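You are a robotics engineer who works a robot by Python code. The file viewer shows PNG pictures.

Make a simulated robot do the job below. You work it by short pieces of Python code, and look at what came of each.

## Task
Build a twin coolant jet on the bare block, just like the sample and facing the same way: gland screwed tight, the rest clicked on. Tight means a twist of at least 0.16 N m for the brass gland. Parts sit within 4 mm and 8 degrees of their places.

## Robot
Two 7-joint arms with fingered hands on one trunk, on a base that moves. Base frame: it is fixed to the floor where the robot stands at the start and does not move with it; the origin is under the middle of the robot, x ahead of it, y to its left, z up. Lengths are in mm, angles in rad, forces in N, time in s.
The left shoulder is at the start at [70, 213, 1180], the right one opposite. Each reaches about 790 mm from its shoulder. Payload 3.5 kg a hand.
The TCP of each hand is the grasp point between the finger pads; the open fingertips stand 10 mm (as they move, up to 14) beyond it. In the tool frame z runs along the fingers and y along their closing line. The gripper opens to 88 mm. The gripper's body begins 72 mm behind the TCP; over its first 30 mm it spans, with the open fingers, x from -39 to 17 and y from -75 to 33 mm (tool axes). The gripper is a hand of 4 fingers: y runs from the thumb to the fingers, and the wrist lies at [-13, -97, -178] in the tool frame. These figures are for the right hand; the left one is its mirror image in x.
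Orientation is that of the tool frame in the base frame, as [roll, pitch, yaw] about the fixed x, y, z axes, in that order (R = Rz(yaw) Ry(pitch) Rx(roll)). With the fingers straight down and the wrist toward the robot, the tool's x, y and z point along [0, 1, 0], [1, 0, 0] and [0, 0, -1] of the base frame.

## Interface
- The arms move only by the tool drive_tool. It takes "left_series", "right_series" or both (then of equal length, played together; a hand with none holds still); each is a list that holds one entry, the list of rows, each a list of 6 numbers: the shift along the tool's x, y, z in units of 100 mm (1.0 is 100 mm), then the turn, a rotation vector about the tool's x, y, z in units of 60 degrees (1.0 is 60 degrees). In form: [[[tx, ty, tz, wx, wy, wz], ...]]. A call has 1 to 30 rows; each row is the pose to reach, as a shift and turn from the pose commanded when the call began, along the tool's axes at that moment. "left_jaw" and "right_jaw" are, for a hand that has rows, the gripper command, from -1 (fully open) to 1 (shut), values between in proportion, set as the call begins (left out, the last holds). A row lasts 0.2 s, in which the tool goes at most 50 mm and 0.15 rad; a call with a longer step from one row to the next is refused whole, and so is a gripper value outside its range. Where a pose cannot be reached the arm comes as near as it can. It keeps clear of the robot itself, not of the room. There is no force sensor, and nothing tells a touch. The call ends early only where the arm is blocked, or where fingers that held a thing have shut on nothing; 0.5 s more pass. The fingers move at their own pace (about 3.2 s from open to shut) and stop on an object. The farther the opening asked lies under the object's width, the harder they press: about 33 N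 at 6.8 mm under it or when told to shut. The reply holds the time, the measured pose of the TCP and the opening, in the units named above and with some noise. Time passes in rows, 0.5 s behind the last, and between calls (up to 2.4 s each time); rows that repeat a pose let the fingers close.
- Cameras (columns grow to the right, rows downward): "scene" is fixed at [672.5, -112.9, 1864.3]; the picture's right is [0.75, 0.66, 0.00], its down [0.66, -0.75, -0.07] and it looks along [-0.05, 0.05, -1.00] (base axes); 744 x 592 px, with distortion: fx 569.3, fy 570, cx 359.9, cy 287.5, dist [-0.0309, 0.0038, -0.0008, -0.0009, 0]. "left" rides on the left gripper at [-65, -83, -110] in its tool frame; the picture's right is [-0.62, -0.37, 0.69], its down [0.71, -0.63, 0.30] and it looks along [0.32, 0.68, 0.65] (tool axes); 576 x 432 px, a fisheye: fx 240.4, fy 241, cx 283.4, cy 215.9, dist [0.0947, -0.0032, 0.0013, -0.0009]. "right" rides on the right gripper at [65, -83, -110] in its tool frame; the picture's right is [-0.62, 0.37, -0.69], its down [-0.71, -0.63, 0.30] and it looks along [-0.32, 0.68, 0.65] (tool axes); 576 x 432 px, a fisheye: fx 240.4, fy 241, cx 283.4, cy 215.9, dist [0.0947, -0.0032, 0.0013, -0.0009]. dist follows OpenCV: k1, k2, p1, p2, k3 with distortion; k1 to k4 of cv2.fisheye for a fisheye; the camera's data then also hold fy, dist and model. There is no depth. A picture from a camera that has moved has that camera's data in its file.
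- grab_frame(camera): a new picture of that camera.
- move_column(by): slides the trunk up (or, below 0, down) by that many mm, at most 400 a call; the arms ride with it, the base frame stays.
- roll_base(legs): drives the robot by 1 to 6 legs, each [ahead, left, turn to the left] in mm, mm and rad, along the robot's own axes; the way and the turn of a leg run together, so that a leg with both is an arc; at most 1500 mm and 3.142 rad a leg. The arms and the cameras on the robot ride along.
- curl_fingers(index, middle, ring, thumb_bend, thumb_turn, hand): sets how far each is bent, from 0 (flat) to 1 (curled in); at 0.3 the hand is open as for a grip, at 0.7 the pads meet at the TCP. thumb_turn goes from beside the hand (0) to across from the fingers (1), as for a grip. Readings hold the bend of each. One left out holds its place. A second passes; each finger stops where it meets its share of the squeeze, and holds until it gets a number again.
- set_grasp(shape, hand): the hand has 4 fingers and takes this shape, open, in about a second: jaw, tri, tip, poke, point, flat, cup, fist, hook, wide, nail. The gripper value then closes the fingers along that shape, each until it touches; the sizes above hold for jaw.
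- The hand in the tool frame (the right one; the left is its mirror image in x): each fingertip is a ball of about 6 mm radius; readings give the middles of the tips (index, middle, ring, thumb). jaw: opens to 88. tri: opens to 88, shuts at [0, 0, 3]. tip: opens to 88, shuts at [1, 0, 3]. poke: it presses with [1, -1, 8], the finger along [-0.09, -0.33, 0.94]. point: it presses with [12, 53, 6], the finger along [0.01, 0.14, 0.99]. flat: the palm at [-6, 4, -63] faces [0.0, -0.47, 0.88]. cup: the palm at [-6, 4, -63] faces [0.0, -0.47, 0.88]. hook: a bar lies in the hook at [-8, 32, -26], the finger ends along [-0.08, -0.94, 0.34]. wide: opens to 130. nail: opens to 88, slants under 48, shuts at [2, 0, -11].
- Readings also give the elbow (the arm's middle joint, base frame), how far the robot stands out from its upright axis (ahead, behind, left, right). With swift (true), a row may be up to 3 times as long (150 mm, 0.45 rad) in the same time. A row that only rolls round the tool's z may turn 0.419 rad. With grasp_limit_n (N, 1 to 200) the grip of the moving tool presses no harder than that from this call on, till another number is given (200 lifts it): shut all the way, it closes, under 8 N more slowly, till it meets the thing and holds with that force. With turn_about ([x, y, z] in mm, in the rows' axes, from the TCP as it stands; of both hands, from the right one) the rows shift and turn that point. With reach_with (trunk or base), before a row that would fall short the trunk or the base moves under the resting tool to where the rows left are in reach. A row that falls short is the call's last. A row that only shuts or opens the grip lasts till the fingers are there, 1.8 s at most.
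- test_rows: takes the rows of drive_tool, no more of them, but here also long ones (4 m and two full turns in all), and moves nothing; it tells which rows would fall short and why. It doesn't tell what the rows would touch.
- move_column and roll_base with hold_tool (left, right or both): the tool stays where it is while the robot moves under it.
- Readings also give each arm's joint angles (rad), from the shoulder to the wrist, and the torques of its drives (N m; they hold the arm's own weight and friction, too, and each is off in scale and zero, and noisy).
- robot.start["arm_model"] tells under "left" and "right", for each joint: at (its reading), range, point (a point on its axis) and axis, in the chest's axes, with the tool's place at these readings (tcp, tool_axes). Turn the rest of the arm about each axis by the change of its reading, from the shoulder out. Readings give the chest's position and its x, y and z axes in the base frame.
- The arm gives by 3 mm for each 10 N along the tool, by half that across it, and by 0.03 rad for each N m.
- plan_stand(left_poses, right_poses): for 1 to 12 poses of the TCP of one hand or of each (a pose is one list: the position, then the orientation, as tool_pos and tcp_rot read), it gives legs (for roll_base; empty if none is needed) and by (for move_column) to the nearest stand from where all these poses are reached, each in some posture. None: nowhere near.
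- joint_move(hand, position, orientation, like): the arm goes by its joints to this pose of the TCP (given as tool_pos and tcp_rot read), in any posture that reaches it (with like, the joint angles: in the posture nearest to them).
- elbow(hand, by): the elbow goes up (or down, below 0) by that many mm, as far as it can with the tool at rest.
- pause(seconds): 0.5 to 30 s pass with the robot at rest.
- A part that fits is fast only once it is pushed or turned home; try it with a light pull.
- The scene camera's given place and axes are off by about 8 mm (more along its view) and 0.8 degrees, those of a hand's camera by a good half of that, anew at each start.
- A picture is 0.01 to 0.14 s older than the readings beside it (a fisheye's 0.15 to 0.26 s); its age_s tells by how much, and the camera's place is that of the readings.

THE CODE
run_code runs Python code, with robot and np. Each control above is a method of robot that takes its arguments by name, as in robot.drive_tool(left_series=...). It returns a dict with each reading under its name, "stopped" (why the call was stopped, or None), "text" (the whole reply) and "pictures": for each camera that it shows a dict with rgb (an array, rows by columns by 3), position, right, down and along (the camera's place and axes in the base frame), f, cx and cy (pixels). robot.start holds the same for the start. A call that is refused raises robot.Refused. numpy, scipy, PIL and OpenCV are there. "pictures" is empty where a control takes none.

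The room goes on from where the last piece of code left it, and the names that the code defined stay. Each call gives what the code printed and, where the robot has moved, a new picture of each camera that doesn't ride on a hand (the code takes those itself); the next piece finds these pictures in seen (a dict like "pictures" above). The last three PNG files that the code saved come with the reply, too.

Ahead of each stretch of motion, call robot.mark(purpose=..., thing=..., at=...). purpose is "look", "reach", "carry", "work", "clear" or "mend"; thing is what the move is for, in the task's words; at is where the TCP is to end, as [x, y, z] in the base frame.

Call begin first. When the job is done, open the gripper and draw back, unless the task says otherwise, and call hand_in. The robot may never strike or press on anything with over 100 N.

Request:
begin()

```text
The code runs in /workdir/runs/start0.
t: 0.0
left_tool_pos: [520.5, 211.6, 1151.5]
left_tcp_rot: [-3.139, -0.001, 1.57]
left_finger_gap: 87.7
left_shape: jaw
left_bend: [0.3, 0.3, 0.3, 0.3, 0.97]
left_fingertips: [[-4.8, 48.8, 2.0], [9.1, 49.6, 3.1], [22.8, 49.9, -0.4], [-0.5, -50.2, 2.0]]
left_joint angles: [2.85, 0.41, 0.433, 1.908, 0.618, -0.305, -0.265]
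left_joint torques: [9.21, -2.27, 2.74, -5.12, -0.39, 0.35, 0.03]
left_elbow: [172.8, 318.4, 1435.1]
right_tool_pos: [451.5, -268.3, 1108.0]
right_tcp_rot: [-3.141, 0.0, 1.571]
right_finger_gap: 87.7
right_shape: jaw
right_bend: [0.3, 0.3, 0.3, 0.3, 0.97]
right_fingertips: [[5.0, 49.1, 2.3], [-8.6, 50.6, 3.0], [-23.1, 50.2, 0.7], [0.0, -50.4, 0.8]]
right_joint angles: [2.965, -0.171, -0.461, 2.234, -0.45, -0.155, -0.138]
right_joint torques: [7.15, 0.02, -1.17, -4.06, -0.11, 0.45, 0.1]
right_elbow: [149.5, -175.2, 1463.6]
trunk travel left (down, up): [-743.0, 97.0]
robot x, y, heading: [1.1, -0.4, -0.002]
stands out: [585.0, 265.0, 391.0, 322.0]
chest position: [3.6, 0.5, 1179.7]
chest axes: [[1.0, 0.0, -0.0024], [0.0, 1.0, -0.0002], [0.0024, 0.0002, 1.0]]
at 0 s; pictures: scene
```

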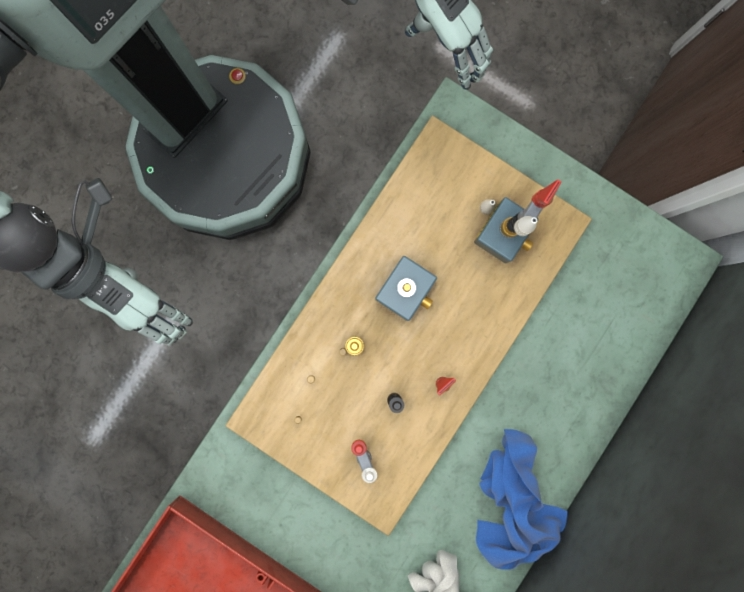

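```python
from PIL import Image
import cv2, json
print(robot.start.keys())
print(robot.start['pictures'].keys())
s=robot.start['pictures']['scene']
print({k:v for k,v in s.items() if k!='rgb'})
def crop(p,box,name,sc=4):
    im=Image.fromarray(p['rgb'] if isinstance(p,dict) else p).crop(box)
    im=im.resize((int(im.width*sc),int(im.height*sc)),Image.LANCZOS); im.save(name)
crop(s,(440,160,600,290),'a.png',7)
crop(s,(270,240,480,500),'b.png',5)
L=robot.grab_frame(camera='left'); R=robot.grab_frame(camera='right')
print(L.keys())
print(robot.start['arm_model'])
Image.fromarray(np.hstack([L['pictures']['left']['rgb'],R['pictures']['right']['rgb']])).save('c.png')
```

```text
dict_keys(['stopped', 'text', 't', 'left_tool_pos', 'left_tcp_rot', 'left_finger_gap', 'left_shape', 'left_bend', 'left_fingertips', 'left_joint angles', 'left_joint torques', 'left_elbow', 'right_tool_pos', 'right_tcp_rot', 'right_finger_gap', 'right_shape', 'right_bend', 'right_fingertips', 'right_joint angles', 'right_joint torques', 'right_elbow', 'trunk travel left (down, up)', 'robot x, y, heading', 'stands out', 'chest position', 'chest axes', 'pictures', 'arm_model'])
dict_keys(['scene', 'right', 'left'])
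{'position': array([ 672.5, -112.9, 1864.3]), 'right': array([0.7515, 0.6598, 0.    ]), 'down': array([ 0.6581, -0.7496, -0.0709]), 'along': array([-0.0468,  0.0533, -0.9975]), 'f': 569.3, 'cx': 359.9, 'cy': 287.5, 'fy': 570.0, 'dist': array([-0.0309,  0.0038, -0.0008, -0.0009,  0.    ]), 'model': 'radial', 'age_s': 0.122}
dict_keys(['stopped', 'text', 'taken', 'pictures'])
{'left': {'at': [2.84942, 0.41085, 0.43214, 1.90852, 0.6175, -0.30508, -0.26477], 'range': [[-1.15192, 2.96706], [-0.40143, 2.56563], [-2.56563, 2.56563], [0.03491, 2.51327], [-1.46608, 1.46608], [-2.00713, 2.00713], [-3.00197, 3.00197]], 'point': [[67.1, 145.1, 0.4], [67.1, 212.6, 0.4], [90.3, 247.9, 78.2], [171.0, 319.3, 256.8], [359.6, 216.9, 194.6], [418.0, 222.6, 152.3], [451.3, 222.6, 108.6]], 'axis': [[0.0, -1.0, -0.0002], [-0.9583, -0.0001, 0.2857], [-0.2619, -0.3991, -0.8787], [0.2978, 0.8326, -0.467], [0.5512, 0.2494, 0.7962], [0.2085, -0.9652, 0.158], [-0.605, -0.0004, 0.7962]], 'slides': [False, False, False, False, False, False, False], 'tcp': [515.6, 210.1, -25.1], 'tool_axes': [[-0.0001, 1.0, 0.0004], [1.0, 0.0001, 0.004], [0.004, 0.0004, -1.0]]}, 'right': {'at': [2.96531, -0.17034, -0.46112, 2.23402, -0.4496, -0.15568, -0.13858], 'range': [[-1.15192, 2.96706], [-0.40143, 2.56563], [-2.56563, 2.56563], [0.03491, 2.51327], [-1.46608, 1.46608], [-2.00713, 2.00713], [-3.00197, 3.00197]], 'point': [[67.1, -145.7, 0.3], [67.1, -213.2, 0.3], [82.2, -198.2, 86.2], [143.3, -175.9, 284.4], [296.2, -279.5, 158.5], [348.2, -281.1, 108.4], [381.5, -281.1, 64.6]], 'axis': [[0.0, -1.0, -0.0002], [0.9849, 0.0, -0.173], [0.1705, 0.1692, 0.9707], [0.4119, 0.8827, -0.2262], [-0.6854, 0.1366, -0.7153], [-0.11, -0.9904, -0.0837], [0.6049, 0.0001, -0.7963]], 'slides': [False, False, False, False, False, False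, False], 'tcp': [445.8, -268.4, -69.1], 'tool_axes': [[0.0, 1.0, 0.0002], [1.0, 0.0, 0.0039], [0.0039, 0.0002, -1.0]]}}
at 0 s; pictures: a.png, b.png, c.png
```

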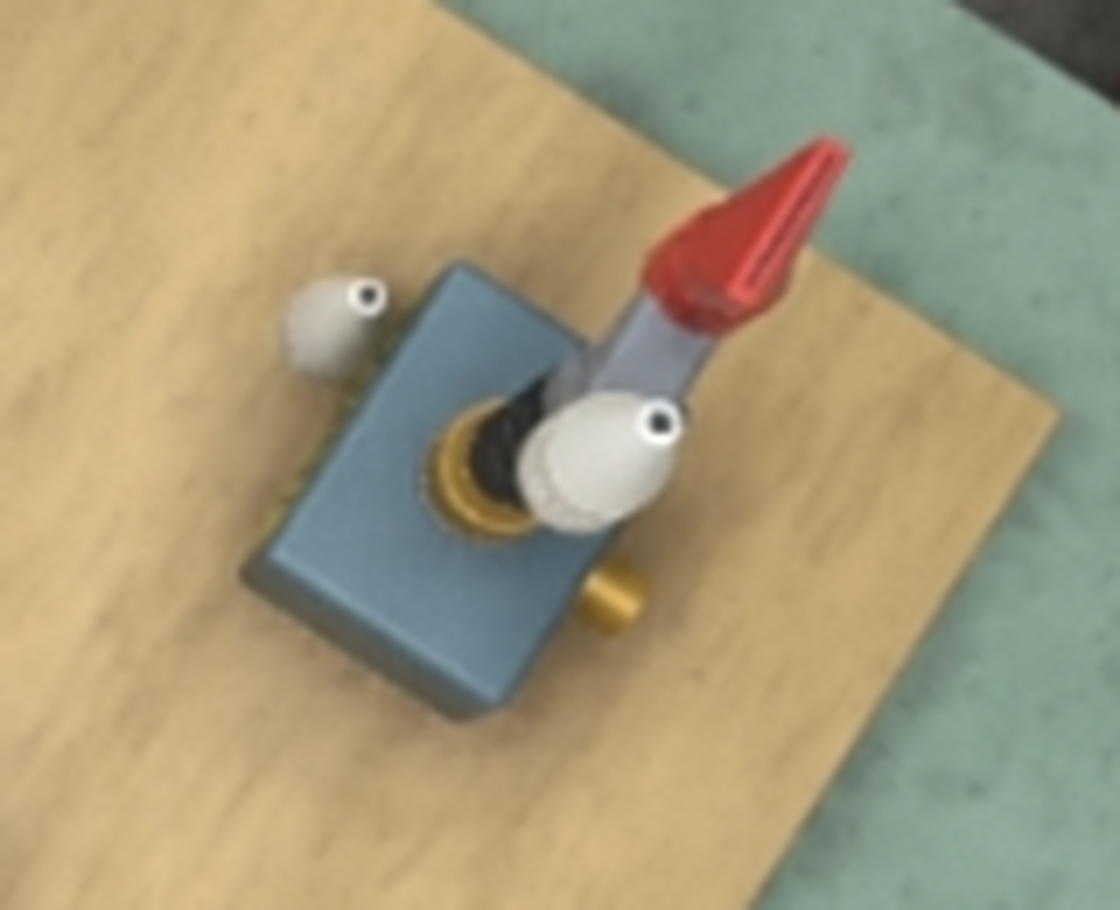

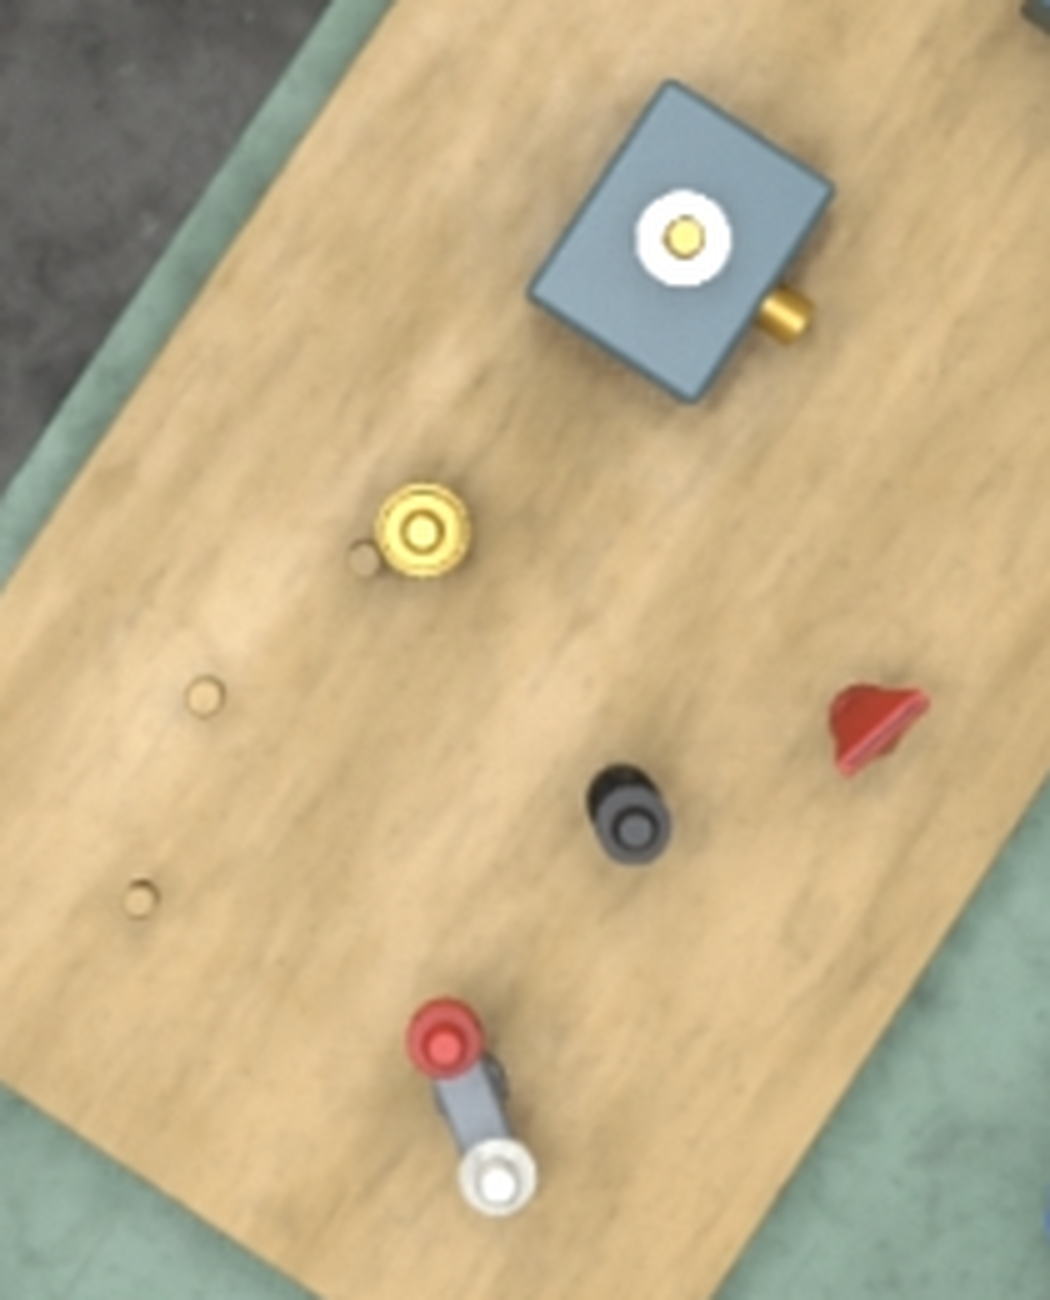

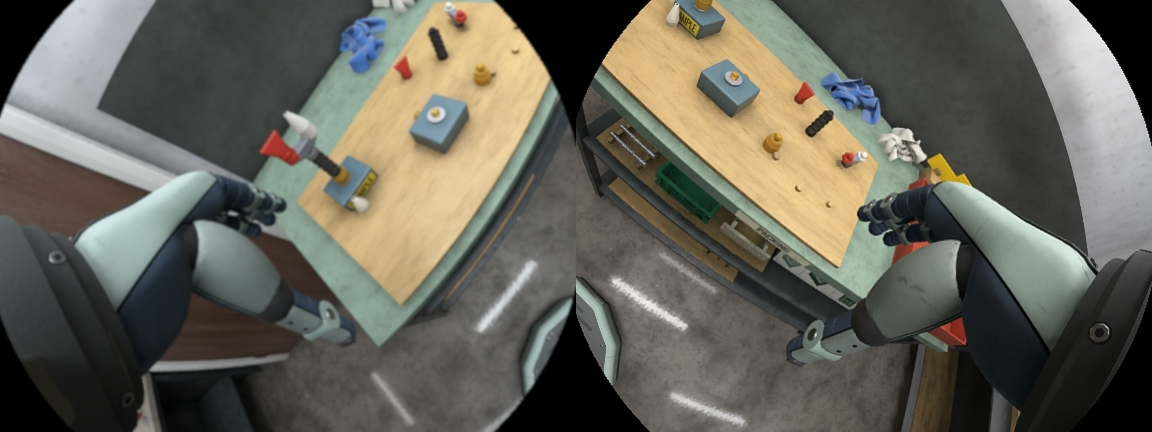

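```python
L0=L['pictures']['left'];R0=R['pictures']['right'];S0=s
for p in (L0,R0): print({k:v for k,v in p.items() if k!='rgb'})
crop(L0,(250,90,410,230),'a.png',7)
crop(L0,(380,0,540,160),'b.png',6)
crop(R0,(80,0,310,220),'c.png',5)
```

```text
{'position': array([ 439.7,  145.1, 1262.6]), 'right': array([-0.3696, -0.6201, -0.6921]), 'down': array([-0.6301,  0.7146, -0.3037]), 'along': array([ 0.6829,  0.3238, -0.6548]), 'f': 240.4, 'cx': 283.4, 'cy': 215.9, 'fy': 241.0, 'dist': array([ 0.0947, -0.0032,  0.0013, -0.0009]), 'model': 'fisheye', 'age_s': 0.227}
{'position': array([ 368. , -201.7, 1216. ]), 'right': array([ 0.3698, -0.6197,  0.6922]), 'down': array([-0.6306, -0.7146, -0.3028]), 'along': array([ 0.6824, -0.3245, -0.6551]), 'f': 240.4, 'cx': 283.4, 'cy': 215.9, 'fy': 241.0, 'dist': array([ 0.0947, -0.0032,  0.0013, -0.0009]), 'model': 'fisheye', 'age_s': 0.185}
at 0 s; pictures: a.png, b.png, c.png
```

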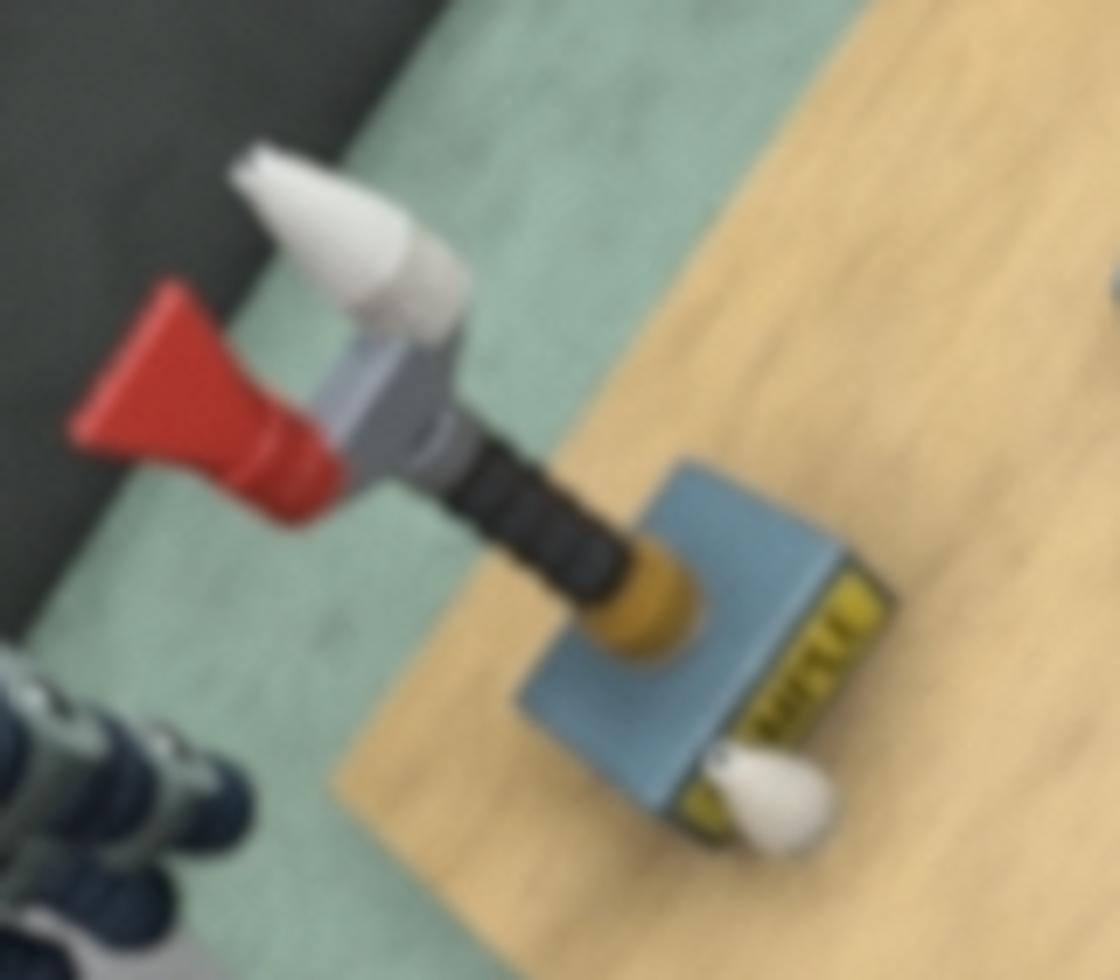

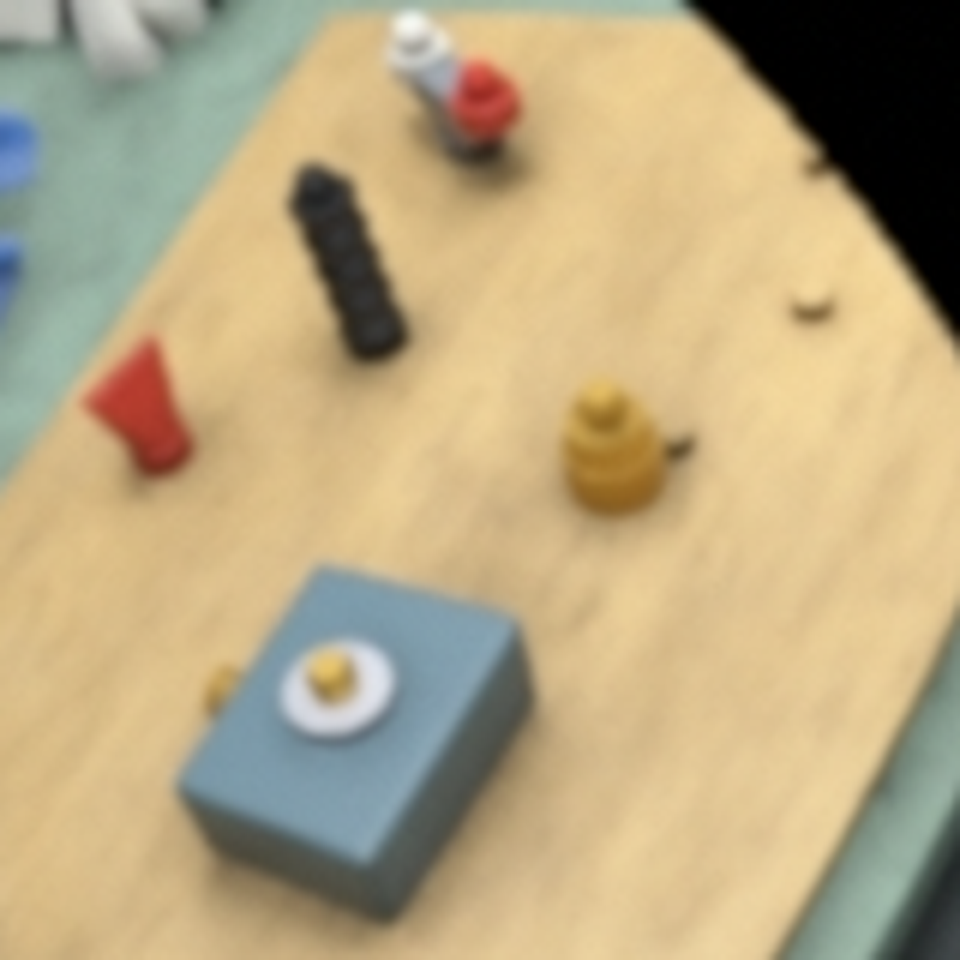

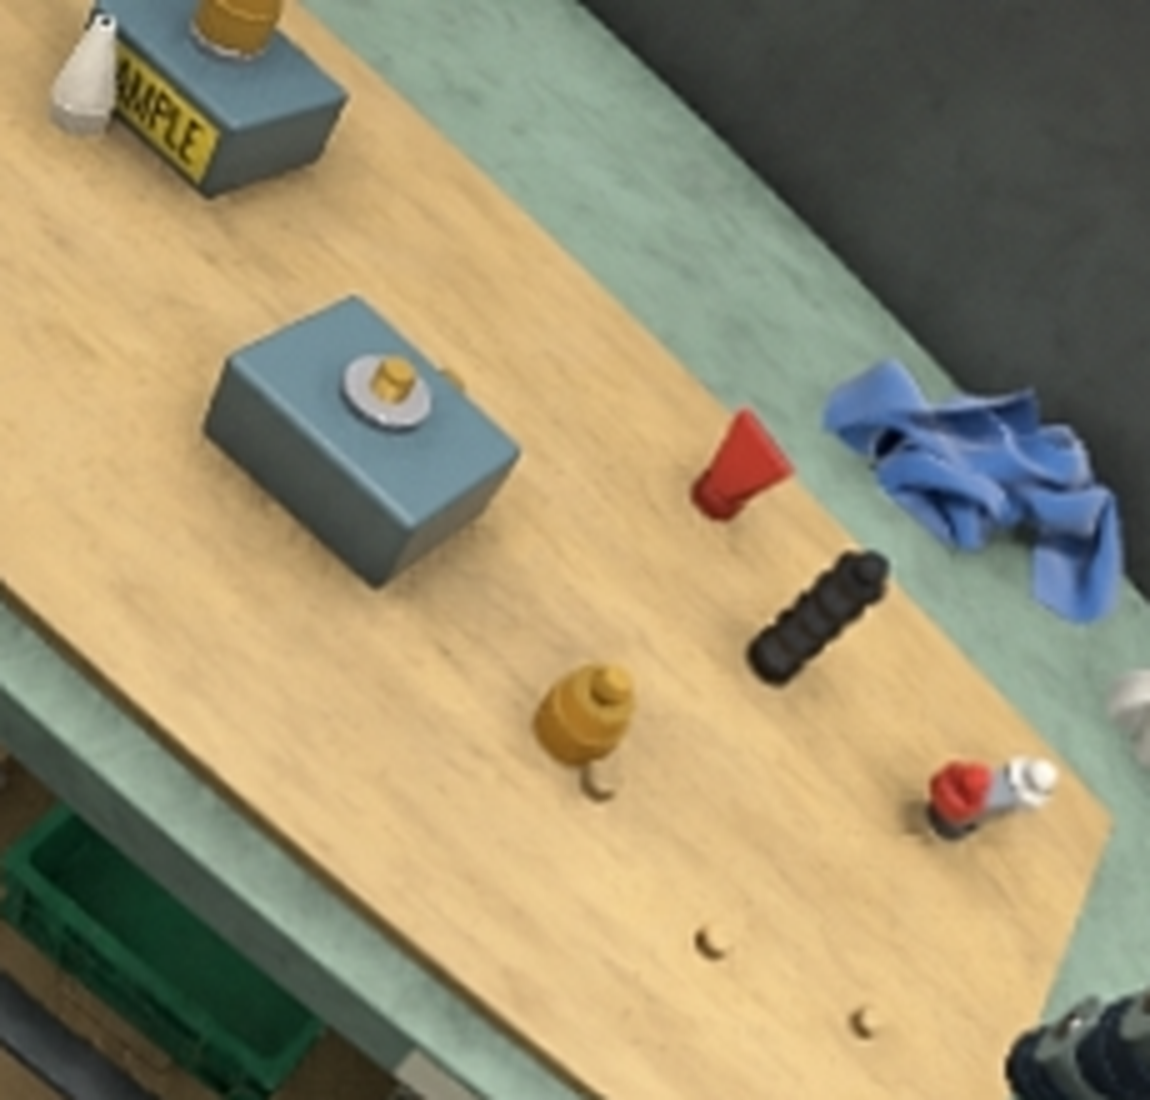

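```python
from scipy.spatial.transform import Rotation as Rot
from scipy.optimize import least_squares
np.set_printoptions(precision=3,suppress=True,linewidth=150)
def KD(p): return np.array([[p['f'],0,p['cx']],[0,p['fy'],p['cy']],[0,0,1.]]),np.array(p['dist'],float)
def camR(p): return np.array([p['right'],p['down'],p['along']]).T
def ray(p,uv):
    K,D=KD(p); pt=np.array([[uv]],float)
    n=(cv2.fisheye.undistortPoints(pt,K,D) if p['model']=='fisheye' else cv2.undistortPoints(pt,K,D))[0,0]
    d=camR(p)@np.array([n[0],n[1],1]); return np.array(p['position'],float),d/np.linalg.norm(d)
def proj(p,X):
    X=np.atleast_2d(np.array(X,float)); c=(X-p['position'])@camR(p); K,D=KD(p)
    if p['model']=='fisheye':
        r=np.hypot(c[:,0],c[:,1]); th=np.arctan2(r,c[:,2]); td=th*(1+D[0]*th**2+D[1]*th**4+D[2]*th**6+D[3]*th**8)
        x=c[:,0]/r*td;y=c[:,1]/r*td
        o=np.c_[K[0,0]*x+K[0,2],K[1,1]*y+K[1,2]]
    else: o=cv2.projectPoints(c,np.zeros(3),np.zeros(3),K,D)[0][:,0]
    return o if len(o)>1 else o[0]
def tri(obs):
    A=np.zeros((3,3));b=np.zeros(3)
    for p,uv in obs:
        o,d=ray(p,uv);M=np.eye(3)-np.outer(d,d);A+=M;b+=M@o
    X=np.linalg.solve(A,b)
    e=[np.linalg.norm(np.cross(X-ray(p,uv)[0],ray(p,uv)[1])) for p,uv in obs]
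    return X,np.array(e)
def onz(p,uv,z):
    o,d=ray(p,uv); return o+d*(z-o[2])/d[2]
def cp(box,sc): return lambda x,y:(box[0]+x/sc-0.5,box[1]+y/sc-0.5)
sa=cp((440,160),7); sb=cp((270,240),5); la=cp((250,90),7); lb=cp((380,0),6); rc=cp((80,0),5)
pts={
'stud':[(S0,sb(684,237)),(L0,lb(330,666)),(R0,rc(398,371))],
'glandtop':[(S0,sb(422,531)),(L0,lb(600,396)),(R0,rc(613,679))],
'hosetop':[(S0,sb(634,831)),(L0,lb(314,176)),(R0,rc(873,565))],
'Yred':[(S0,sb(443,1047)),(L0,lb(481,75)),(R0,rc(974,775))],
'Ywhite':[(S0,sb(498,1183)),(L0,lb(411,27)),(R0,rc(1041,774))],
'whitetip':[(S0,sa(368,295)),(L0,la(718,759)),(R0,rc(105,21))],
'fanA':[(S0,sb(925,697)),(L0,lb(86,404)),(R0,rc(746,412))],
'fanB':[(S0,sb(845,770)),(L0,lb(153,338)),(R0,rc(792,470))],
'blk_nearL':[(S0,sb(670,80)),(L0,lb(366,868)),(R0,rc(230,360))],
'blk_nearR':[(S0,sb(530,295)),(L0,lb(517,620)),(R0,rc(410,527))],
'blk_farR':[(S0,sb(692,402)),(L0,lb(322,566)),(R0,rc(519,452))],
'blk_farL':[(S0,sb(833,187)),(L0,lb(180,782)),(R0,rc(354,296))],
'smp_nearR':[(S0,sa(270,552)),(L0,la(845,548)),(R0,rc(232,130))],
'smp_farR':[(S0,sa(499,707)),(L0,la(686,458)),(R0,rc(346,96))],
'peg1':[(S0,sb(205,697)),(L0,lb(811,298)),(R0,rc(715,938))],
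'peg2':[(S0,sb(140,900)),(R0,rc(868,1020))],
'smp_white':[(S0,sa(660,422)),(L0,la(247,164))],
'smp_fanA':[(S0,sa(835,143)),(L0,la(75,432))],
'smp_fanB':[(S0,sa(741,297)),(L0,la(172,284))],
'board_farL':[(S0,sa(1060,412)),(L0,la(330,785))],
'board_farR':[(S0,(388,534)),(L0,lb(330,15)),(R0,rc(1112,822))],
}
for k,o in pts.items(): print(k,*tri(o))
```

```text
stud [681.867 -14.647 922.677] [5.104 7.313 7.715]
glandtop [ 681.435 -143.943  904.791] [3.718 7.276 8.109]
hosetop [ 795.387 -169.068  942.016] [3.24  6.875 7.502]
Yred [ 798.721 -264.445  912.093] [2.719 6.772 7.773]
Ywhite [ 842.089 -286.69   911.634] [2.502 7.387 7.894]
whitetip [696.861 190.218 911.921] [6.475 9.042 8.389]
fanA [843.102 -75.799 910.763] [4.706 7.433 7.389]
fanB [ 838.527 -110.344  912.006] [3.988 6.763 7.117]
blk_nearL [643.79   23.573 904.029] [5.687 7.102 7.102]
blk_nearR [656.031 -61.54  905.309] [4.801 7.303 8.006]
blk_farR [720.653 -52.361 904.896] [4.68  7.245 7.779]
blk_farL [707.896  32.087 906.112] [6.558 8.432 8.442]
smp_nearR [719.829 128.657 902.894] [6.86  8.878 8.036]
smp_farR [785.779 137.571 902.891] [6.491 8.814 8.207]
peg1 [ 663.693 -236.944  873.504] [3.163 7.334 8.155]
peg2 [ 695.76  -304.307  859.345] [0.03 0.03]
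smp_white [ 753.264  150.157 1094.409] [5.24 5.24]
smp_fanA [ 744.538  215.303 1092.997] [6.086 6.086]
smp_fanB [ 749.689  179.296 1093.259] [6.031 6.031]
board_farL [853.076 297.33  866.998] [6.897 6.897]
board_farR [ 940.204 -347.963  865.289] [2.35  8.189 8.445]
at 0 s; pictures: none, as the robot has not moved
```

```python
import time
def grab(cam,n=6):
    ps=[robot.grab_frame(camera=cam)['pictures'][cam] for i in range(n)]
    p=dict(ps[-1]); p['img']=np.mean([q['rgb'].astype(float) for q in ps],0); p['rgb']=p['img'].round().astype(np.uint8)
    p['allpos']=np.array([q['position'] for q in ps]); p['allal']=np.array([q['along'] for q in ps])
    p['position']=p['allpos'].mean(0)
    M=np.mean([camR(q) for q in ps],0); U,_,Vt=np.linalg.svd(M); M=U@Vt
    p['right'],p['down'],p['along']=M.T
    p['sd']=np.std([q['rgb'].astype(float) for q in ps],0).mean()
    return p
t=time.time()
S0=grab('scene',10);L0=grab('left',10);R0=grab('right',10)
print(time.time()-t)
for p in (S0,L0,R0): print(p['allpos'][:4],p['allal'][:4],p['sd'])
print(L['text'],L['taken'])
print(robot.start['pictures']['left']['position'],robot.start['pictures']['right']['position'])
a=Image.fromarray(S0['rgb']).crop((390,0,520,110)).resize((1040,880),Image.BICUBIC); a.save('a.png')
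crop(S0,(80,250,210,360),'b.png',8)
crop(R0,(190,150,420,380),'c.png',4)
```

```text
16.527119636535645
[[ 672.5 -112.9 1864.3]
 [ 672.5 -112.9 1864.3]
 [ 672.5 -112.9 1864.3]
 [ 672.5 -112.9 1864.3]] [[-0.047  0.053 -0.998]
 [-0.047  0.053 -0.998]
 [-0.047  0.053 -0.998]
 [-0.047  0.053 -0.998]] 0.7506839763990181
[[ 439.7  145.1 1262.6]
 [ 439.7  145.1 1262.6]
 [ 439.7  145.1 1262.6]
 [ 439.7  145.1 1262.6]] [[ 0.683  0.324 -0.655]
 [ 0.683  0.324 -0.655]
 [ 0.683  0.324 -0.655]
 [ 0.683  0.324 -0.655]] 4.467127433890003
[[ 368.  -201.7 1216. ]
 [ 368.  -201.7 1216. ]
 [ 368.  -201.7 1216. ]
 [ 368.  -201.7 1216. ]] [[ 0.682 -0.325 -0.655]
 [ 0.682 -0.325 -0.655]
 [ 0.682 -0.325 -0.655]
 [ 0.682 -0.325 -0.655]] 3.9787678767935395
taken 
[ 439.7  145.1 1262.6] [ 368.  -201.7 1216. ]
at 0 s; pictures: a.png, b.png, c.png
```

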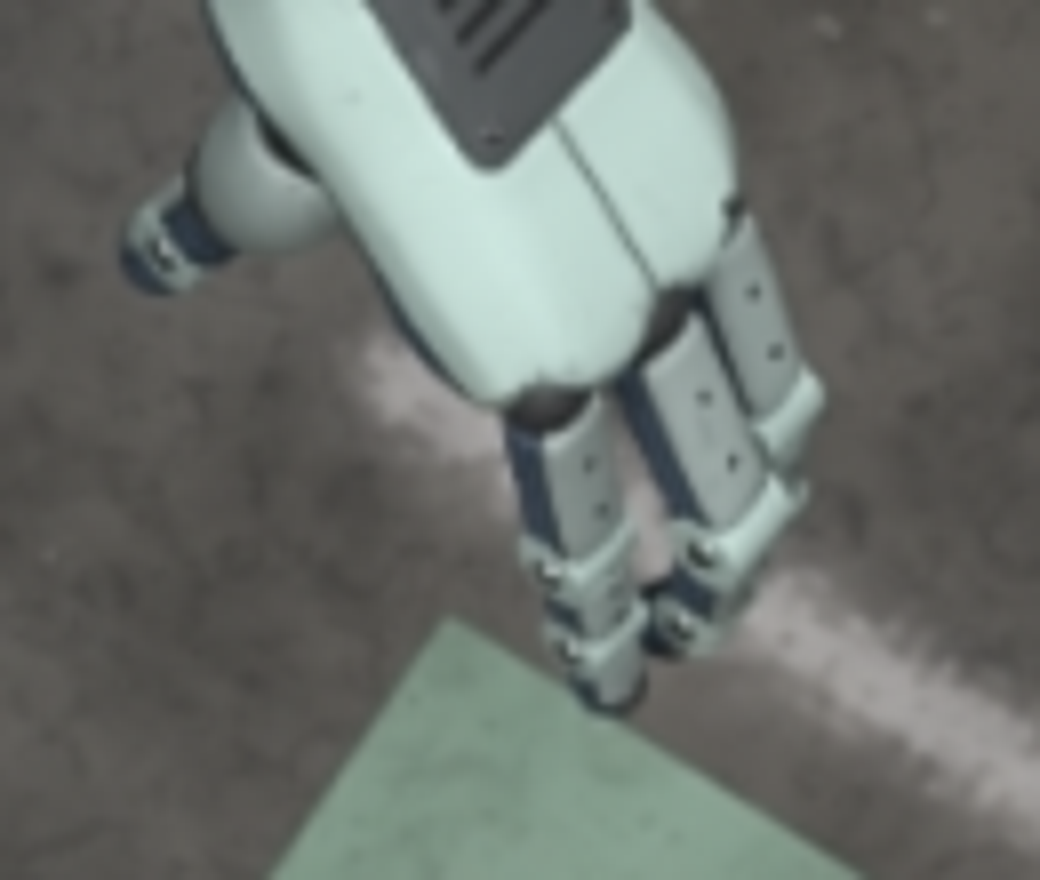

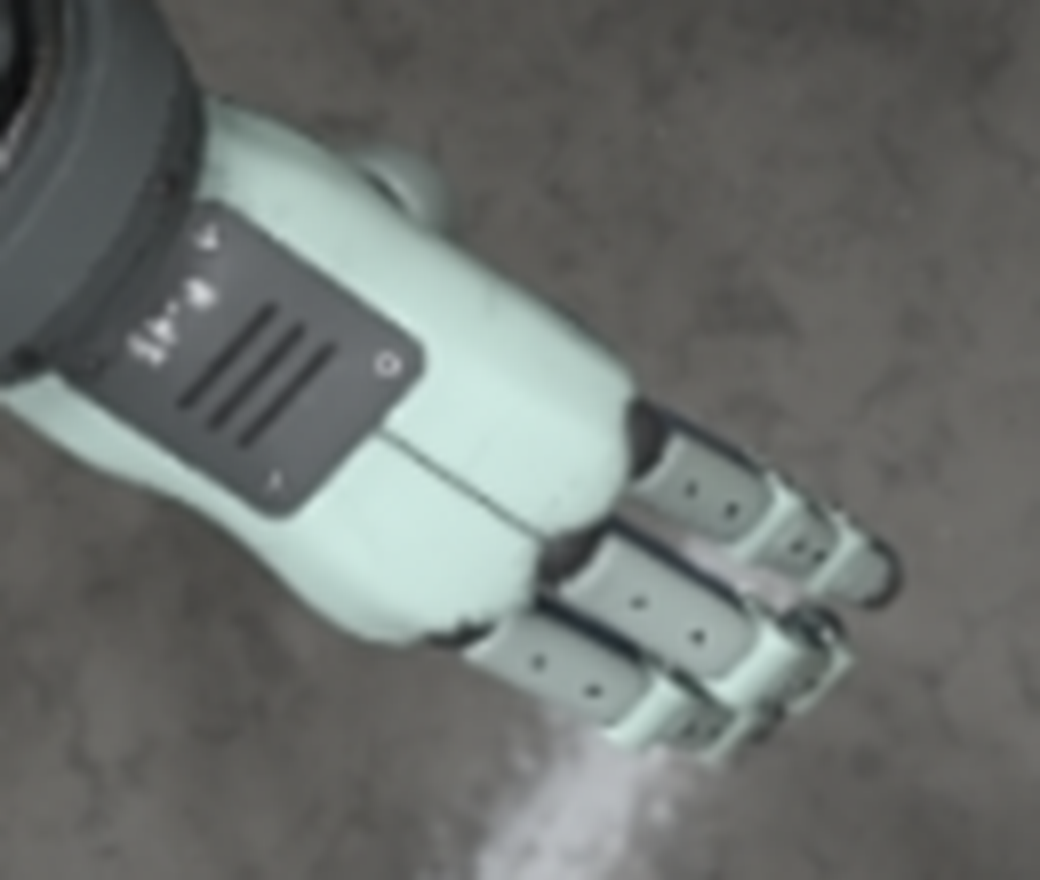

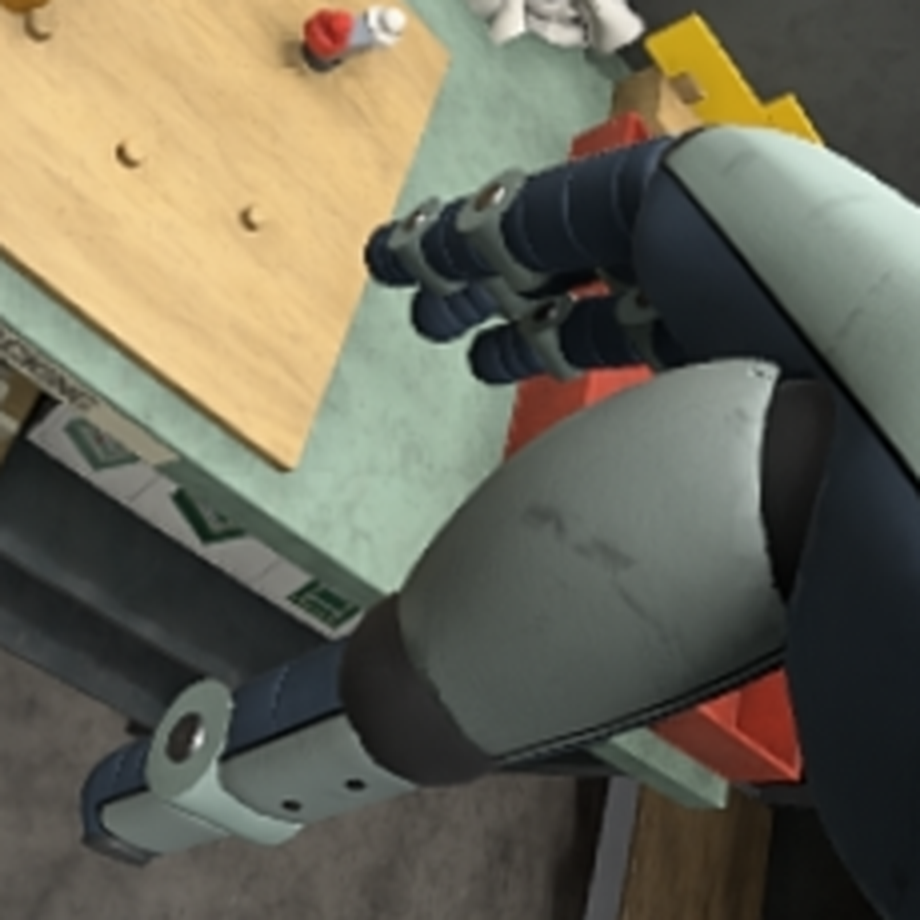

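```python
st=robot.start
def pose(r,h): return np.array(r[h+'_tool_pos'],float),Rot.from_euler('xyz',r[h+'_tcp_rot']).as_matrix()
def tips(r,h):
    p,Rm=pose(r,h); return p+np.array(r[h+'_fingertips'])@Rm.T
from PIL import ImageDraw
def show(p,box,name,sc=4,marks=(),lines=(),gamma=1.0,grid=False):
    img=p['img'] if 'img' in p else p['rgb'].astype(float)
    img=(255*(np.clip(img,0,255)/255)**gamma).round().astype(np.uint8)
    im=Image.fromarray(img).crop(box); im=im.resize((int(im.width*sc),int(im.height*sc)),Image.BICUBIC)
    d=ImageDraw.Draw(im)
    f=lambda uv:((uv[0]+.5-box[0])*sc,(uv[1]+.5-box[1])*sc)
    for uv in marks:
        x,y=f(uv); d.line([x-5,y,x+5,y],fill=(255,0,255)); d.line([x,y-5,x,y+5],fill=(255,0,255))
    for ln in lines: d.line([f(u) for u in ln],fill=(0,255,0))
    if name: im.save(name)
    return im
print(proj(S0,tips(st,'left')),cp((390,0),8)(606,680),cp((390,0),8)(158,258))
print(proj(S0,tips(st,'right')),cp((80,250),8)(866,572))
print(proj(R0,tips(st,'right')),[cp((190,150),4)(*q) for q in [(394,256),(440,314),(497,356),(122,803)]])
show(L0,(150,150,380,380),'a.png',4,proj(L0,tips(st,'left')))
show(R0,(80,0,200,130),'b.png',9)
show(R0,(170,70,310,180),'c.png',9,gamma=0.8)
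```

```text
[[462.643  89.137]
 [469.863  82.141]
 [477.374  73.496]
 [407.137  38.089]] (465.25, 84.5) (409.25, 31.75)
[[188.456 327.576]
 [182.591 336.005]
 [174.502 344.055]
 [131.073 281.127]] (187.75, 321.0)
[[297.637 207.745]
 [307.975 219.459]
 [320.501 231.78 ]
 [240.966 332.475]] [(288.0, 213.5), (299.5, 228.0), (313.75, 238.5), (220.0, 350.25)]
at 0 s; pictures: a.png, b.png, c.png
```

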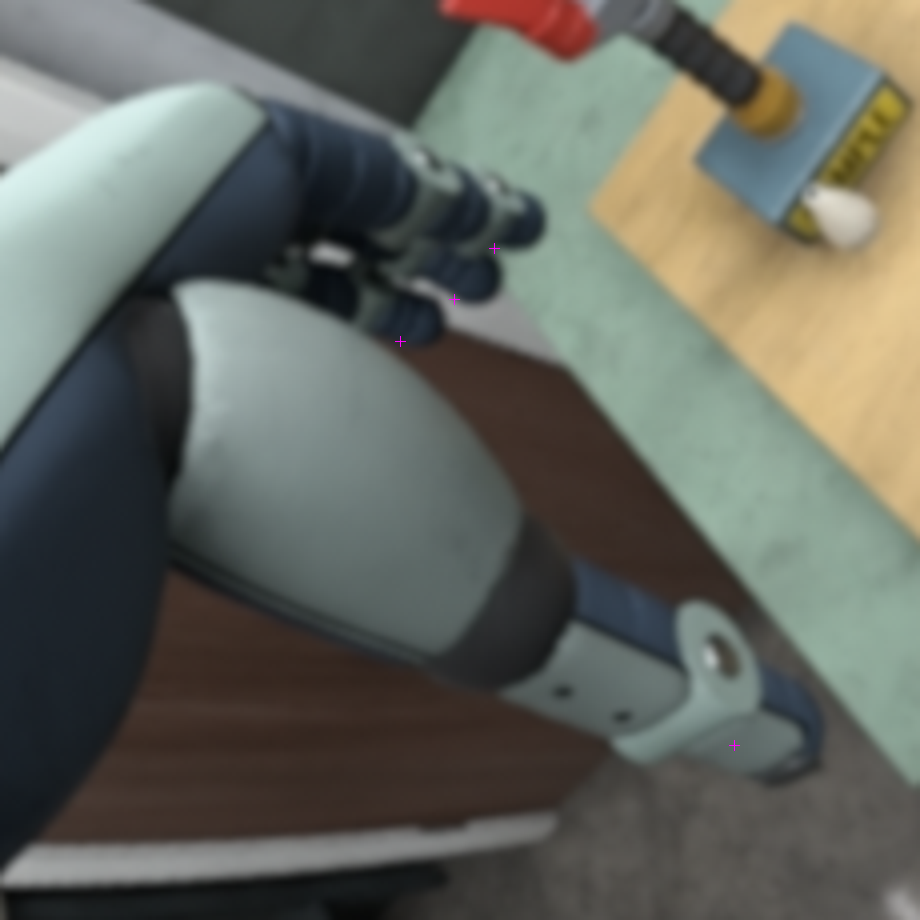

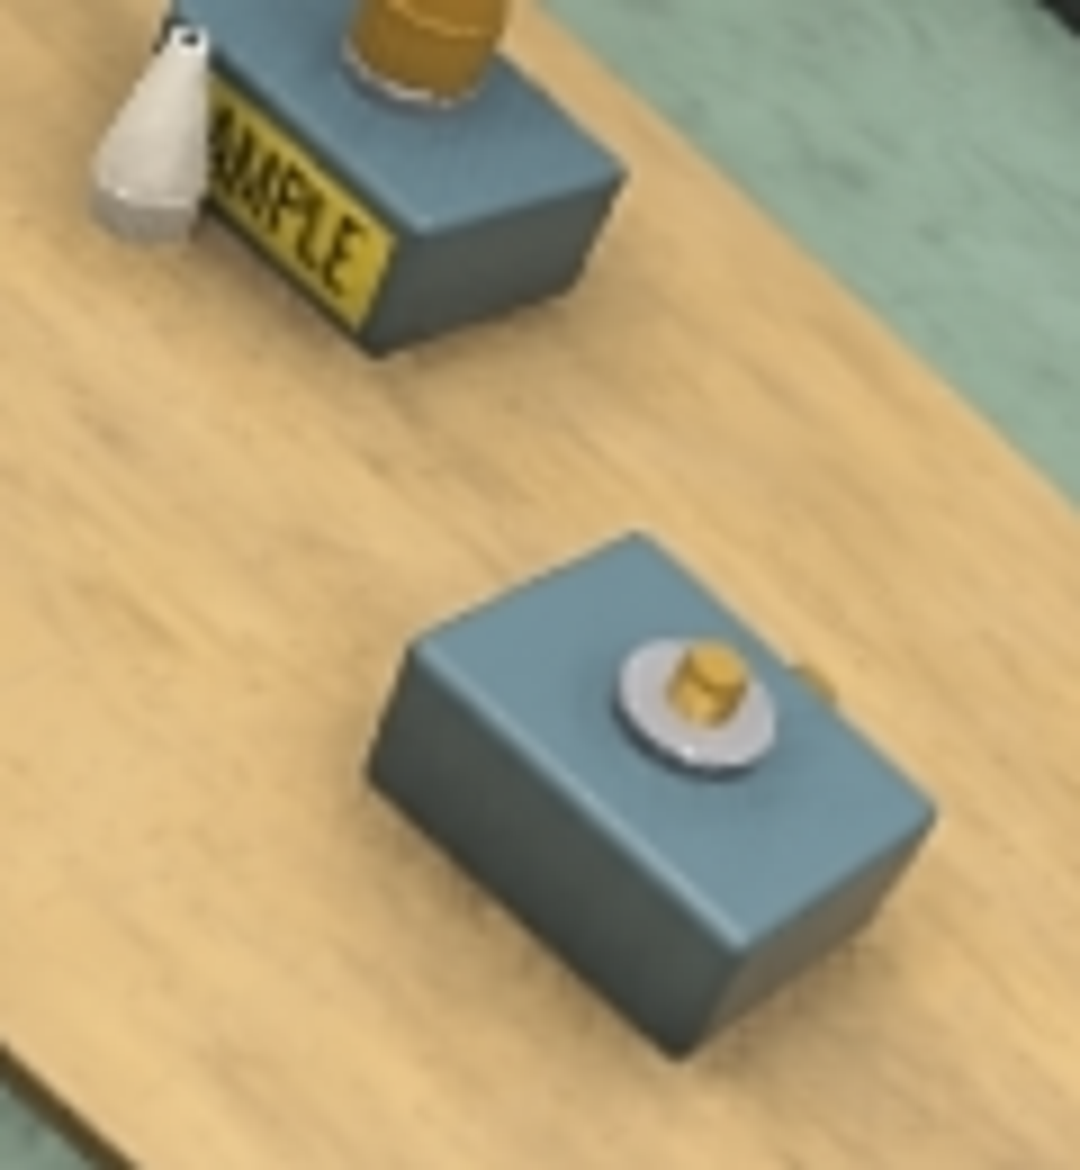

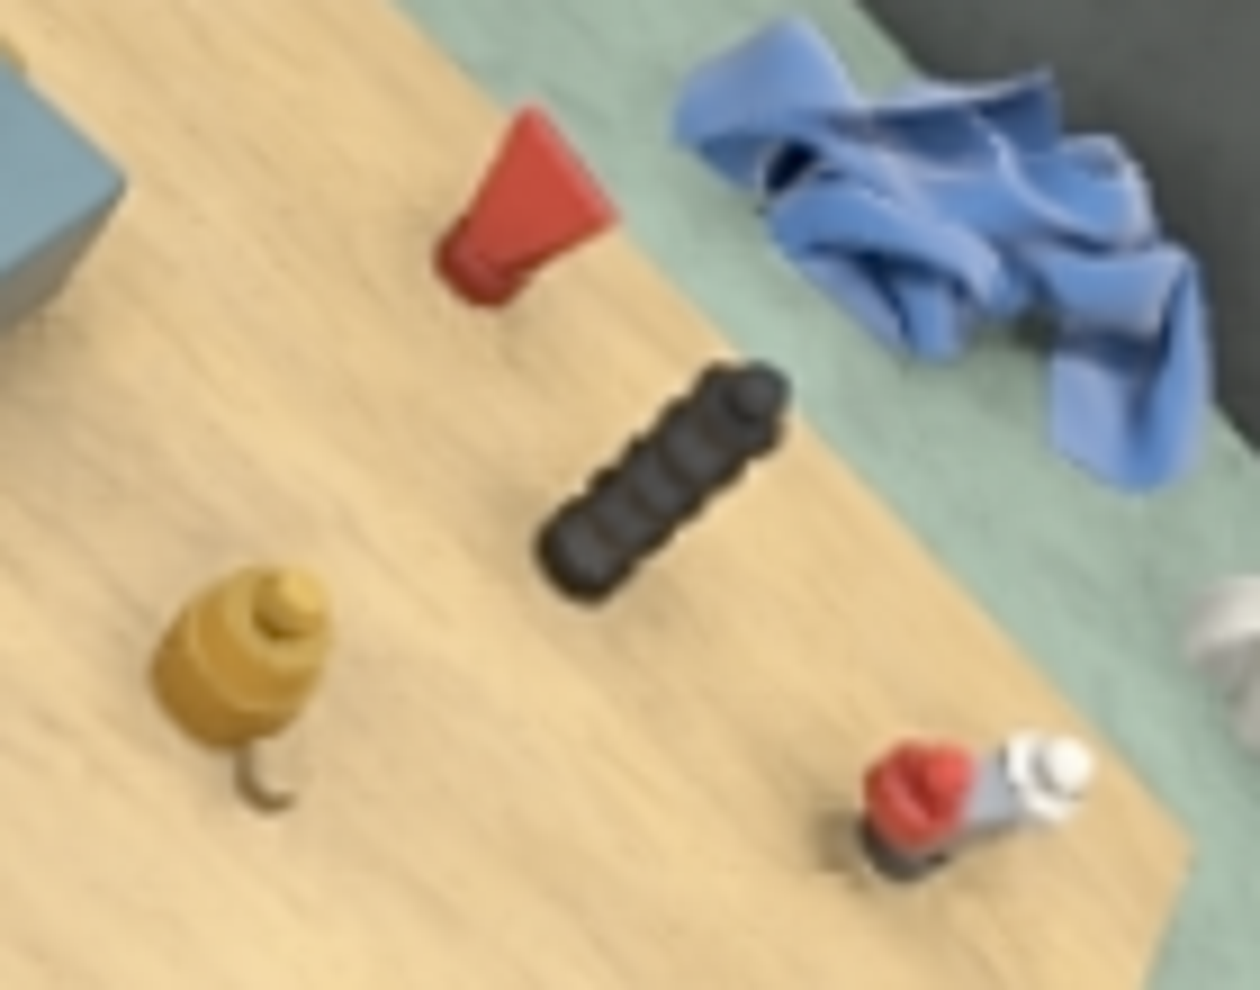

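```python
AM=robot.start['arm_model']
def fk(h,q,full=False):
    m=AM[h]; Rm=np.eye(3); t=np.zeros(3); P=[];A=[]
    for i in range(7):
        a=np.array(m['axis'][i]); a=a/np.linalg.norm(a); p=np.array(m['point'][i])
        P.append(Rm@p+t);A.append(Rm@a)
        Ri=cv2.Rodrigues(a*(q[i]-m['at'][i]))[0]; ti=p-Ri@p
        t=Rm@ti+t; Rm=Rm@Ri
    pos=Rm@np.array(m['tcp'])+t; Rt=Rm@np.array(m['tool_axes']).T
    return (pos,Rt,np.array(P),np.array(A)) if full else (pos,Rt)
def jac(h,q):
    pos,Rt,P,A=fk(h,q,True); return np.vstack([np.cross(A,pos-P).T,A.T]),pos,Rt,P
def Rdown(deg):  # heading of tool y (thumb->fingers), deg from +X
    a=np.radians(deg); y=np.array([np.cos(a),np.sin(a),0]); z=np.array([0,0,-1.]); return np.array([np.cross(y,z),y,z]).T
def ik(h,pos,Rt,q0,it=60):
    rg=np.array(AM[h]['range']); q=np.clip(np.array(q0,float),rg[:,0]+.02,rg[:,1]-.02)
    for k in range(it):
        J,p,Rm,P=jac(h,q); e=np.r_[(pos-p)/300,cv2.Rodrigues(Rt@Rm.T)[0].ravel()]; J[:3]/=300
        if np.linalg.norm(e)<1e-3: break
        free=np.ones(7,bool)
        for _ in range(3):
            Jf=J*free; dq=Jf.T@np.linalg.solve(Jf@Jf.T+1e-3*np.eye(6),e)
            hit=((q+dq<rg[:,0]+.02)|(q+dq>rg[:,1]-.02))&free
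            if not hit.any(): break
            free&=~hit
        q=np.clip(q+dq*min(1,0.3/max(1e-9,np.abs(dq).max())),rg[:,0]+.02,rg[:,1]-.02)
    return q,np.linalg.norm(e)
print(fk('right',st['right_joint angles'])[0]+st['chest position'])
for bx,by,bz in [(130,0,0),(180,0,0),(180,50,0),(220,50,0),(180,100,0),(220,100,0),(180,50,80),(220,80,80),(180,50,-80)]:
    ch=np.array([3.6+bx,by,1180+bz])
    q0,e=ik('right',np.array([682,-15,930])-ch,Rdown(20),st['right_joint angles'])
    rng=[]
    for sg in (-1,1):
        q=q0;a=20
        while abs(a)<200:
            q2,e=ik('right',np.array([682,-15,930])-ch,Rdown(a+sg*5),q)
            if e>2e-3 or np.abs(q2-q).max()>0.5: break
            q=q2;a+=sg*5
        rng.append(a)
    out=[]
    for P_,a in [((681,-144,890),90),((795,-169,925),10),((820,-275,895),63),((682,-15,1040),8),((841,-93,890),-7),((686,10,1070),8),((697,190,890),105),((686,-39,1070),45)]:
        q,e=ik('right',np.array(P_)-ch,Rdown(a),q0,200); out.append((round(e,3),round(q[3],2)))
    print((bx,by,bz),rng,[tuple(map(float,o)) for o in out])
```

```text
[ 449.532 -267.754 1110.596]
(130, 0, 0) [-50, 140] [(0.001, 1.12), (0.0, 1.27), (0.121, 0.61), (0.0, 1.73), (0.0, 0.77), (0.0, 1.64), (0.175, 0.75), (0.001, 1.63)]
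(180, 0, 0) [-55, 200] [(0.0, 1.52), (0.0, 1.57), (0.001, 0.58), (0.0, 1.94), (0.0, 1.18), (0.0, 1.85), (0.11, 0.81), (0.0, 1.88)]
(180, 50, 0) [-75, 200] [(0.0, 1.42), (0.0, 1.55), (0.001, 0.27), (0.0, 2.03), (0.0, 1.26), (0.0, 1.95), (0.0, 0.67), (0.0, 1.9)]
(220, 50, 0) [-90, 200] [(0.0, 1.67), (0.001, 1.75), (0.0, 0.74), (0.0, 2.18), (0.001, 1.49), (0.0, 2.11), (0.001, 1.06), (0.0, 2.08)]
(180, 100, 0) [-100, 200] [(0.0, 1.35), (0.0, 1.5), (0.054, 0.41), (0.0, 2.08), (0.0, 1.29), (0.0, 2.02), (0.0, 0.82), (0.0, 1.9)]
(220, 100, 0) [-200, 200] [(0.001, 1.56), (0.0, 1.71), (0.0, 0.4), (0.0, 2.24), (0.0, 1.52), (0.41, 1.85), (0.0, 1.2), (0.0, 2.08)]
(180, 50, 80) [-75, 200] [(1.248, 1.69), (0.0, 1.44), (0.065, 0.43), (0.0, 2.03), (0.0, 1.09), (0.0, 1.98), (0.0, 0.3), (0.0, 1.93)]
(220, 80, 80) [-110, 200] [(1.36, 1.56), (0.0, 1.62), (0.0, 0.31), (0.0, 2.22), (0.0, 1.37), (0.001, 2.18), (0.0, 0.95), (0.0, 2.11)]
(180, 50, -80) [-75, 200] [(0.0, 1.5), (0.0, 1.58), (0.001, 0.37), (0.0, 1.95), (0.0, 1.33), (0.258, 1.46), (0.0, 0.73), (0.001, 1.8)]
at 0 s; pictures: none, as the robot has not moved
```

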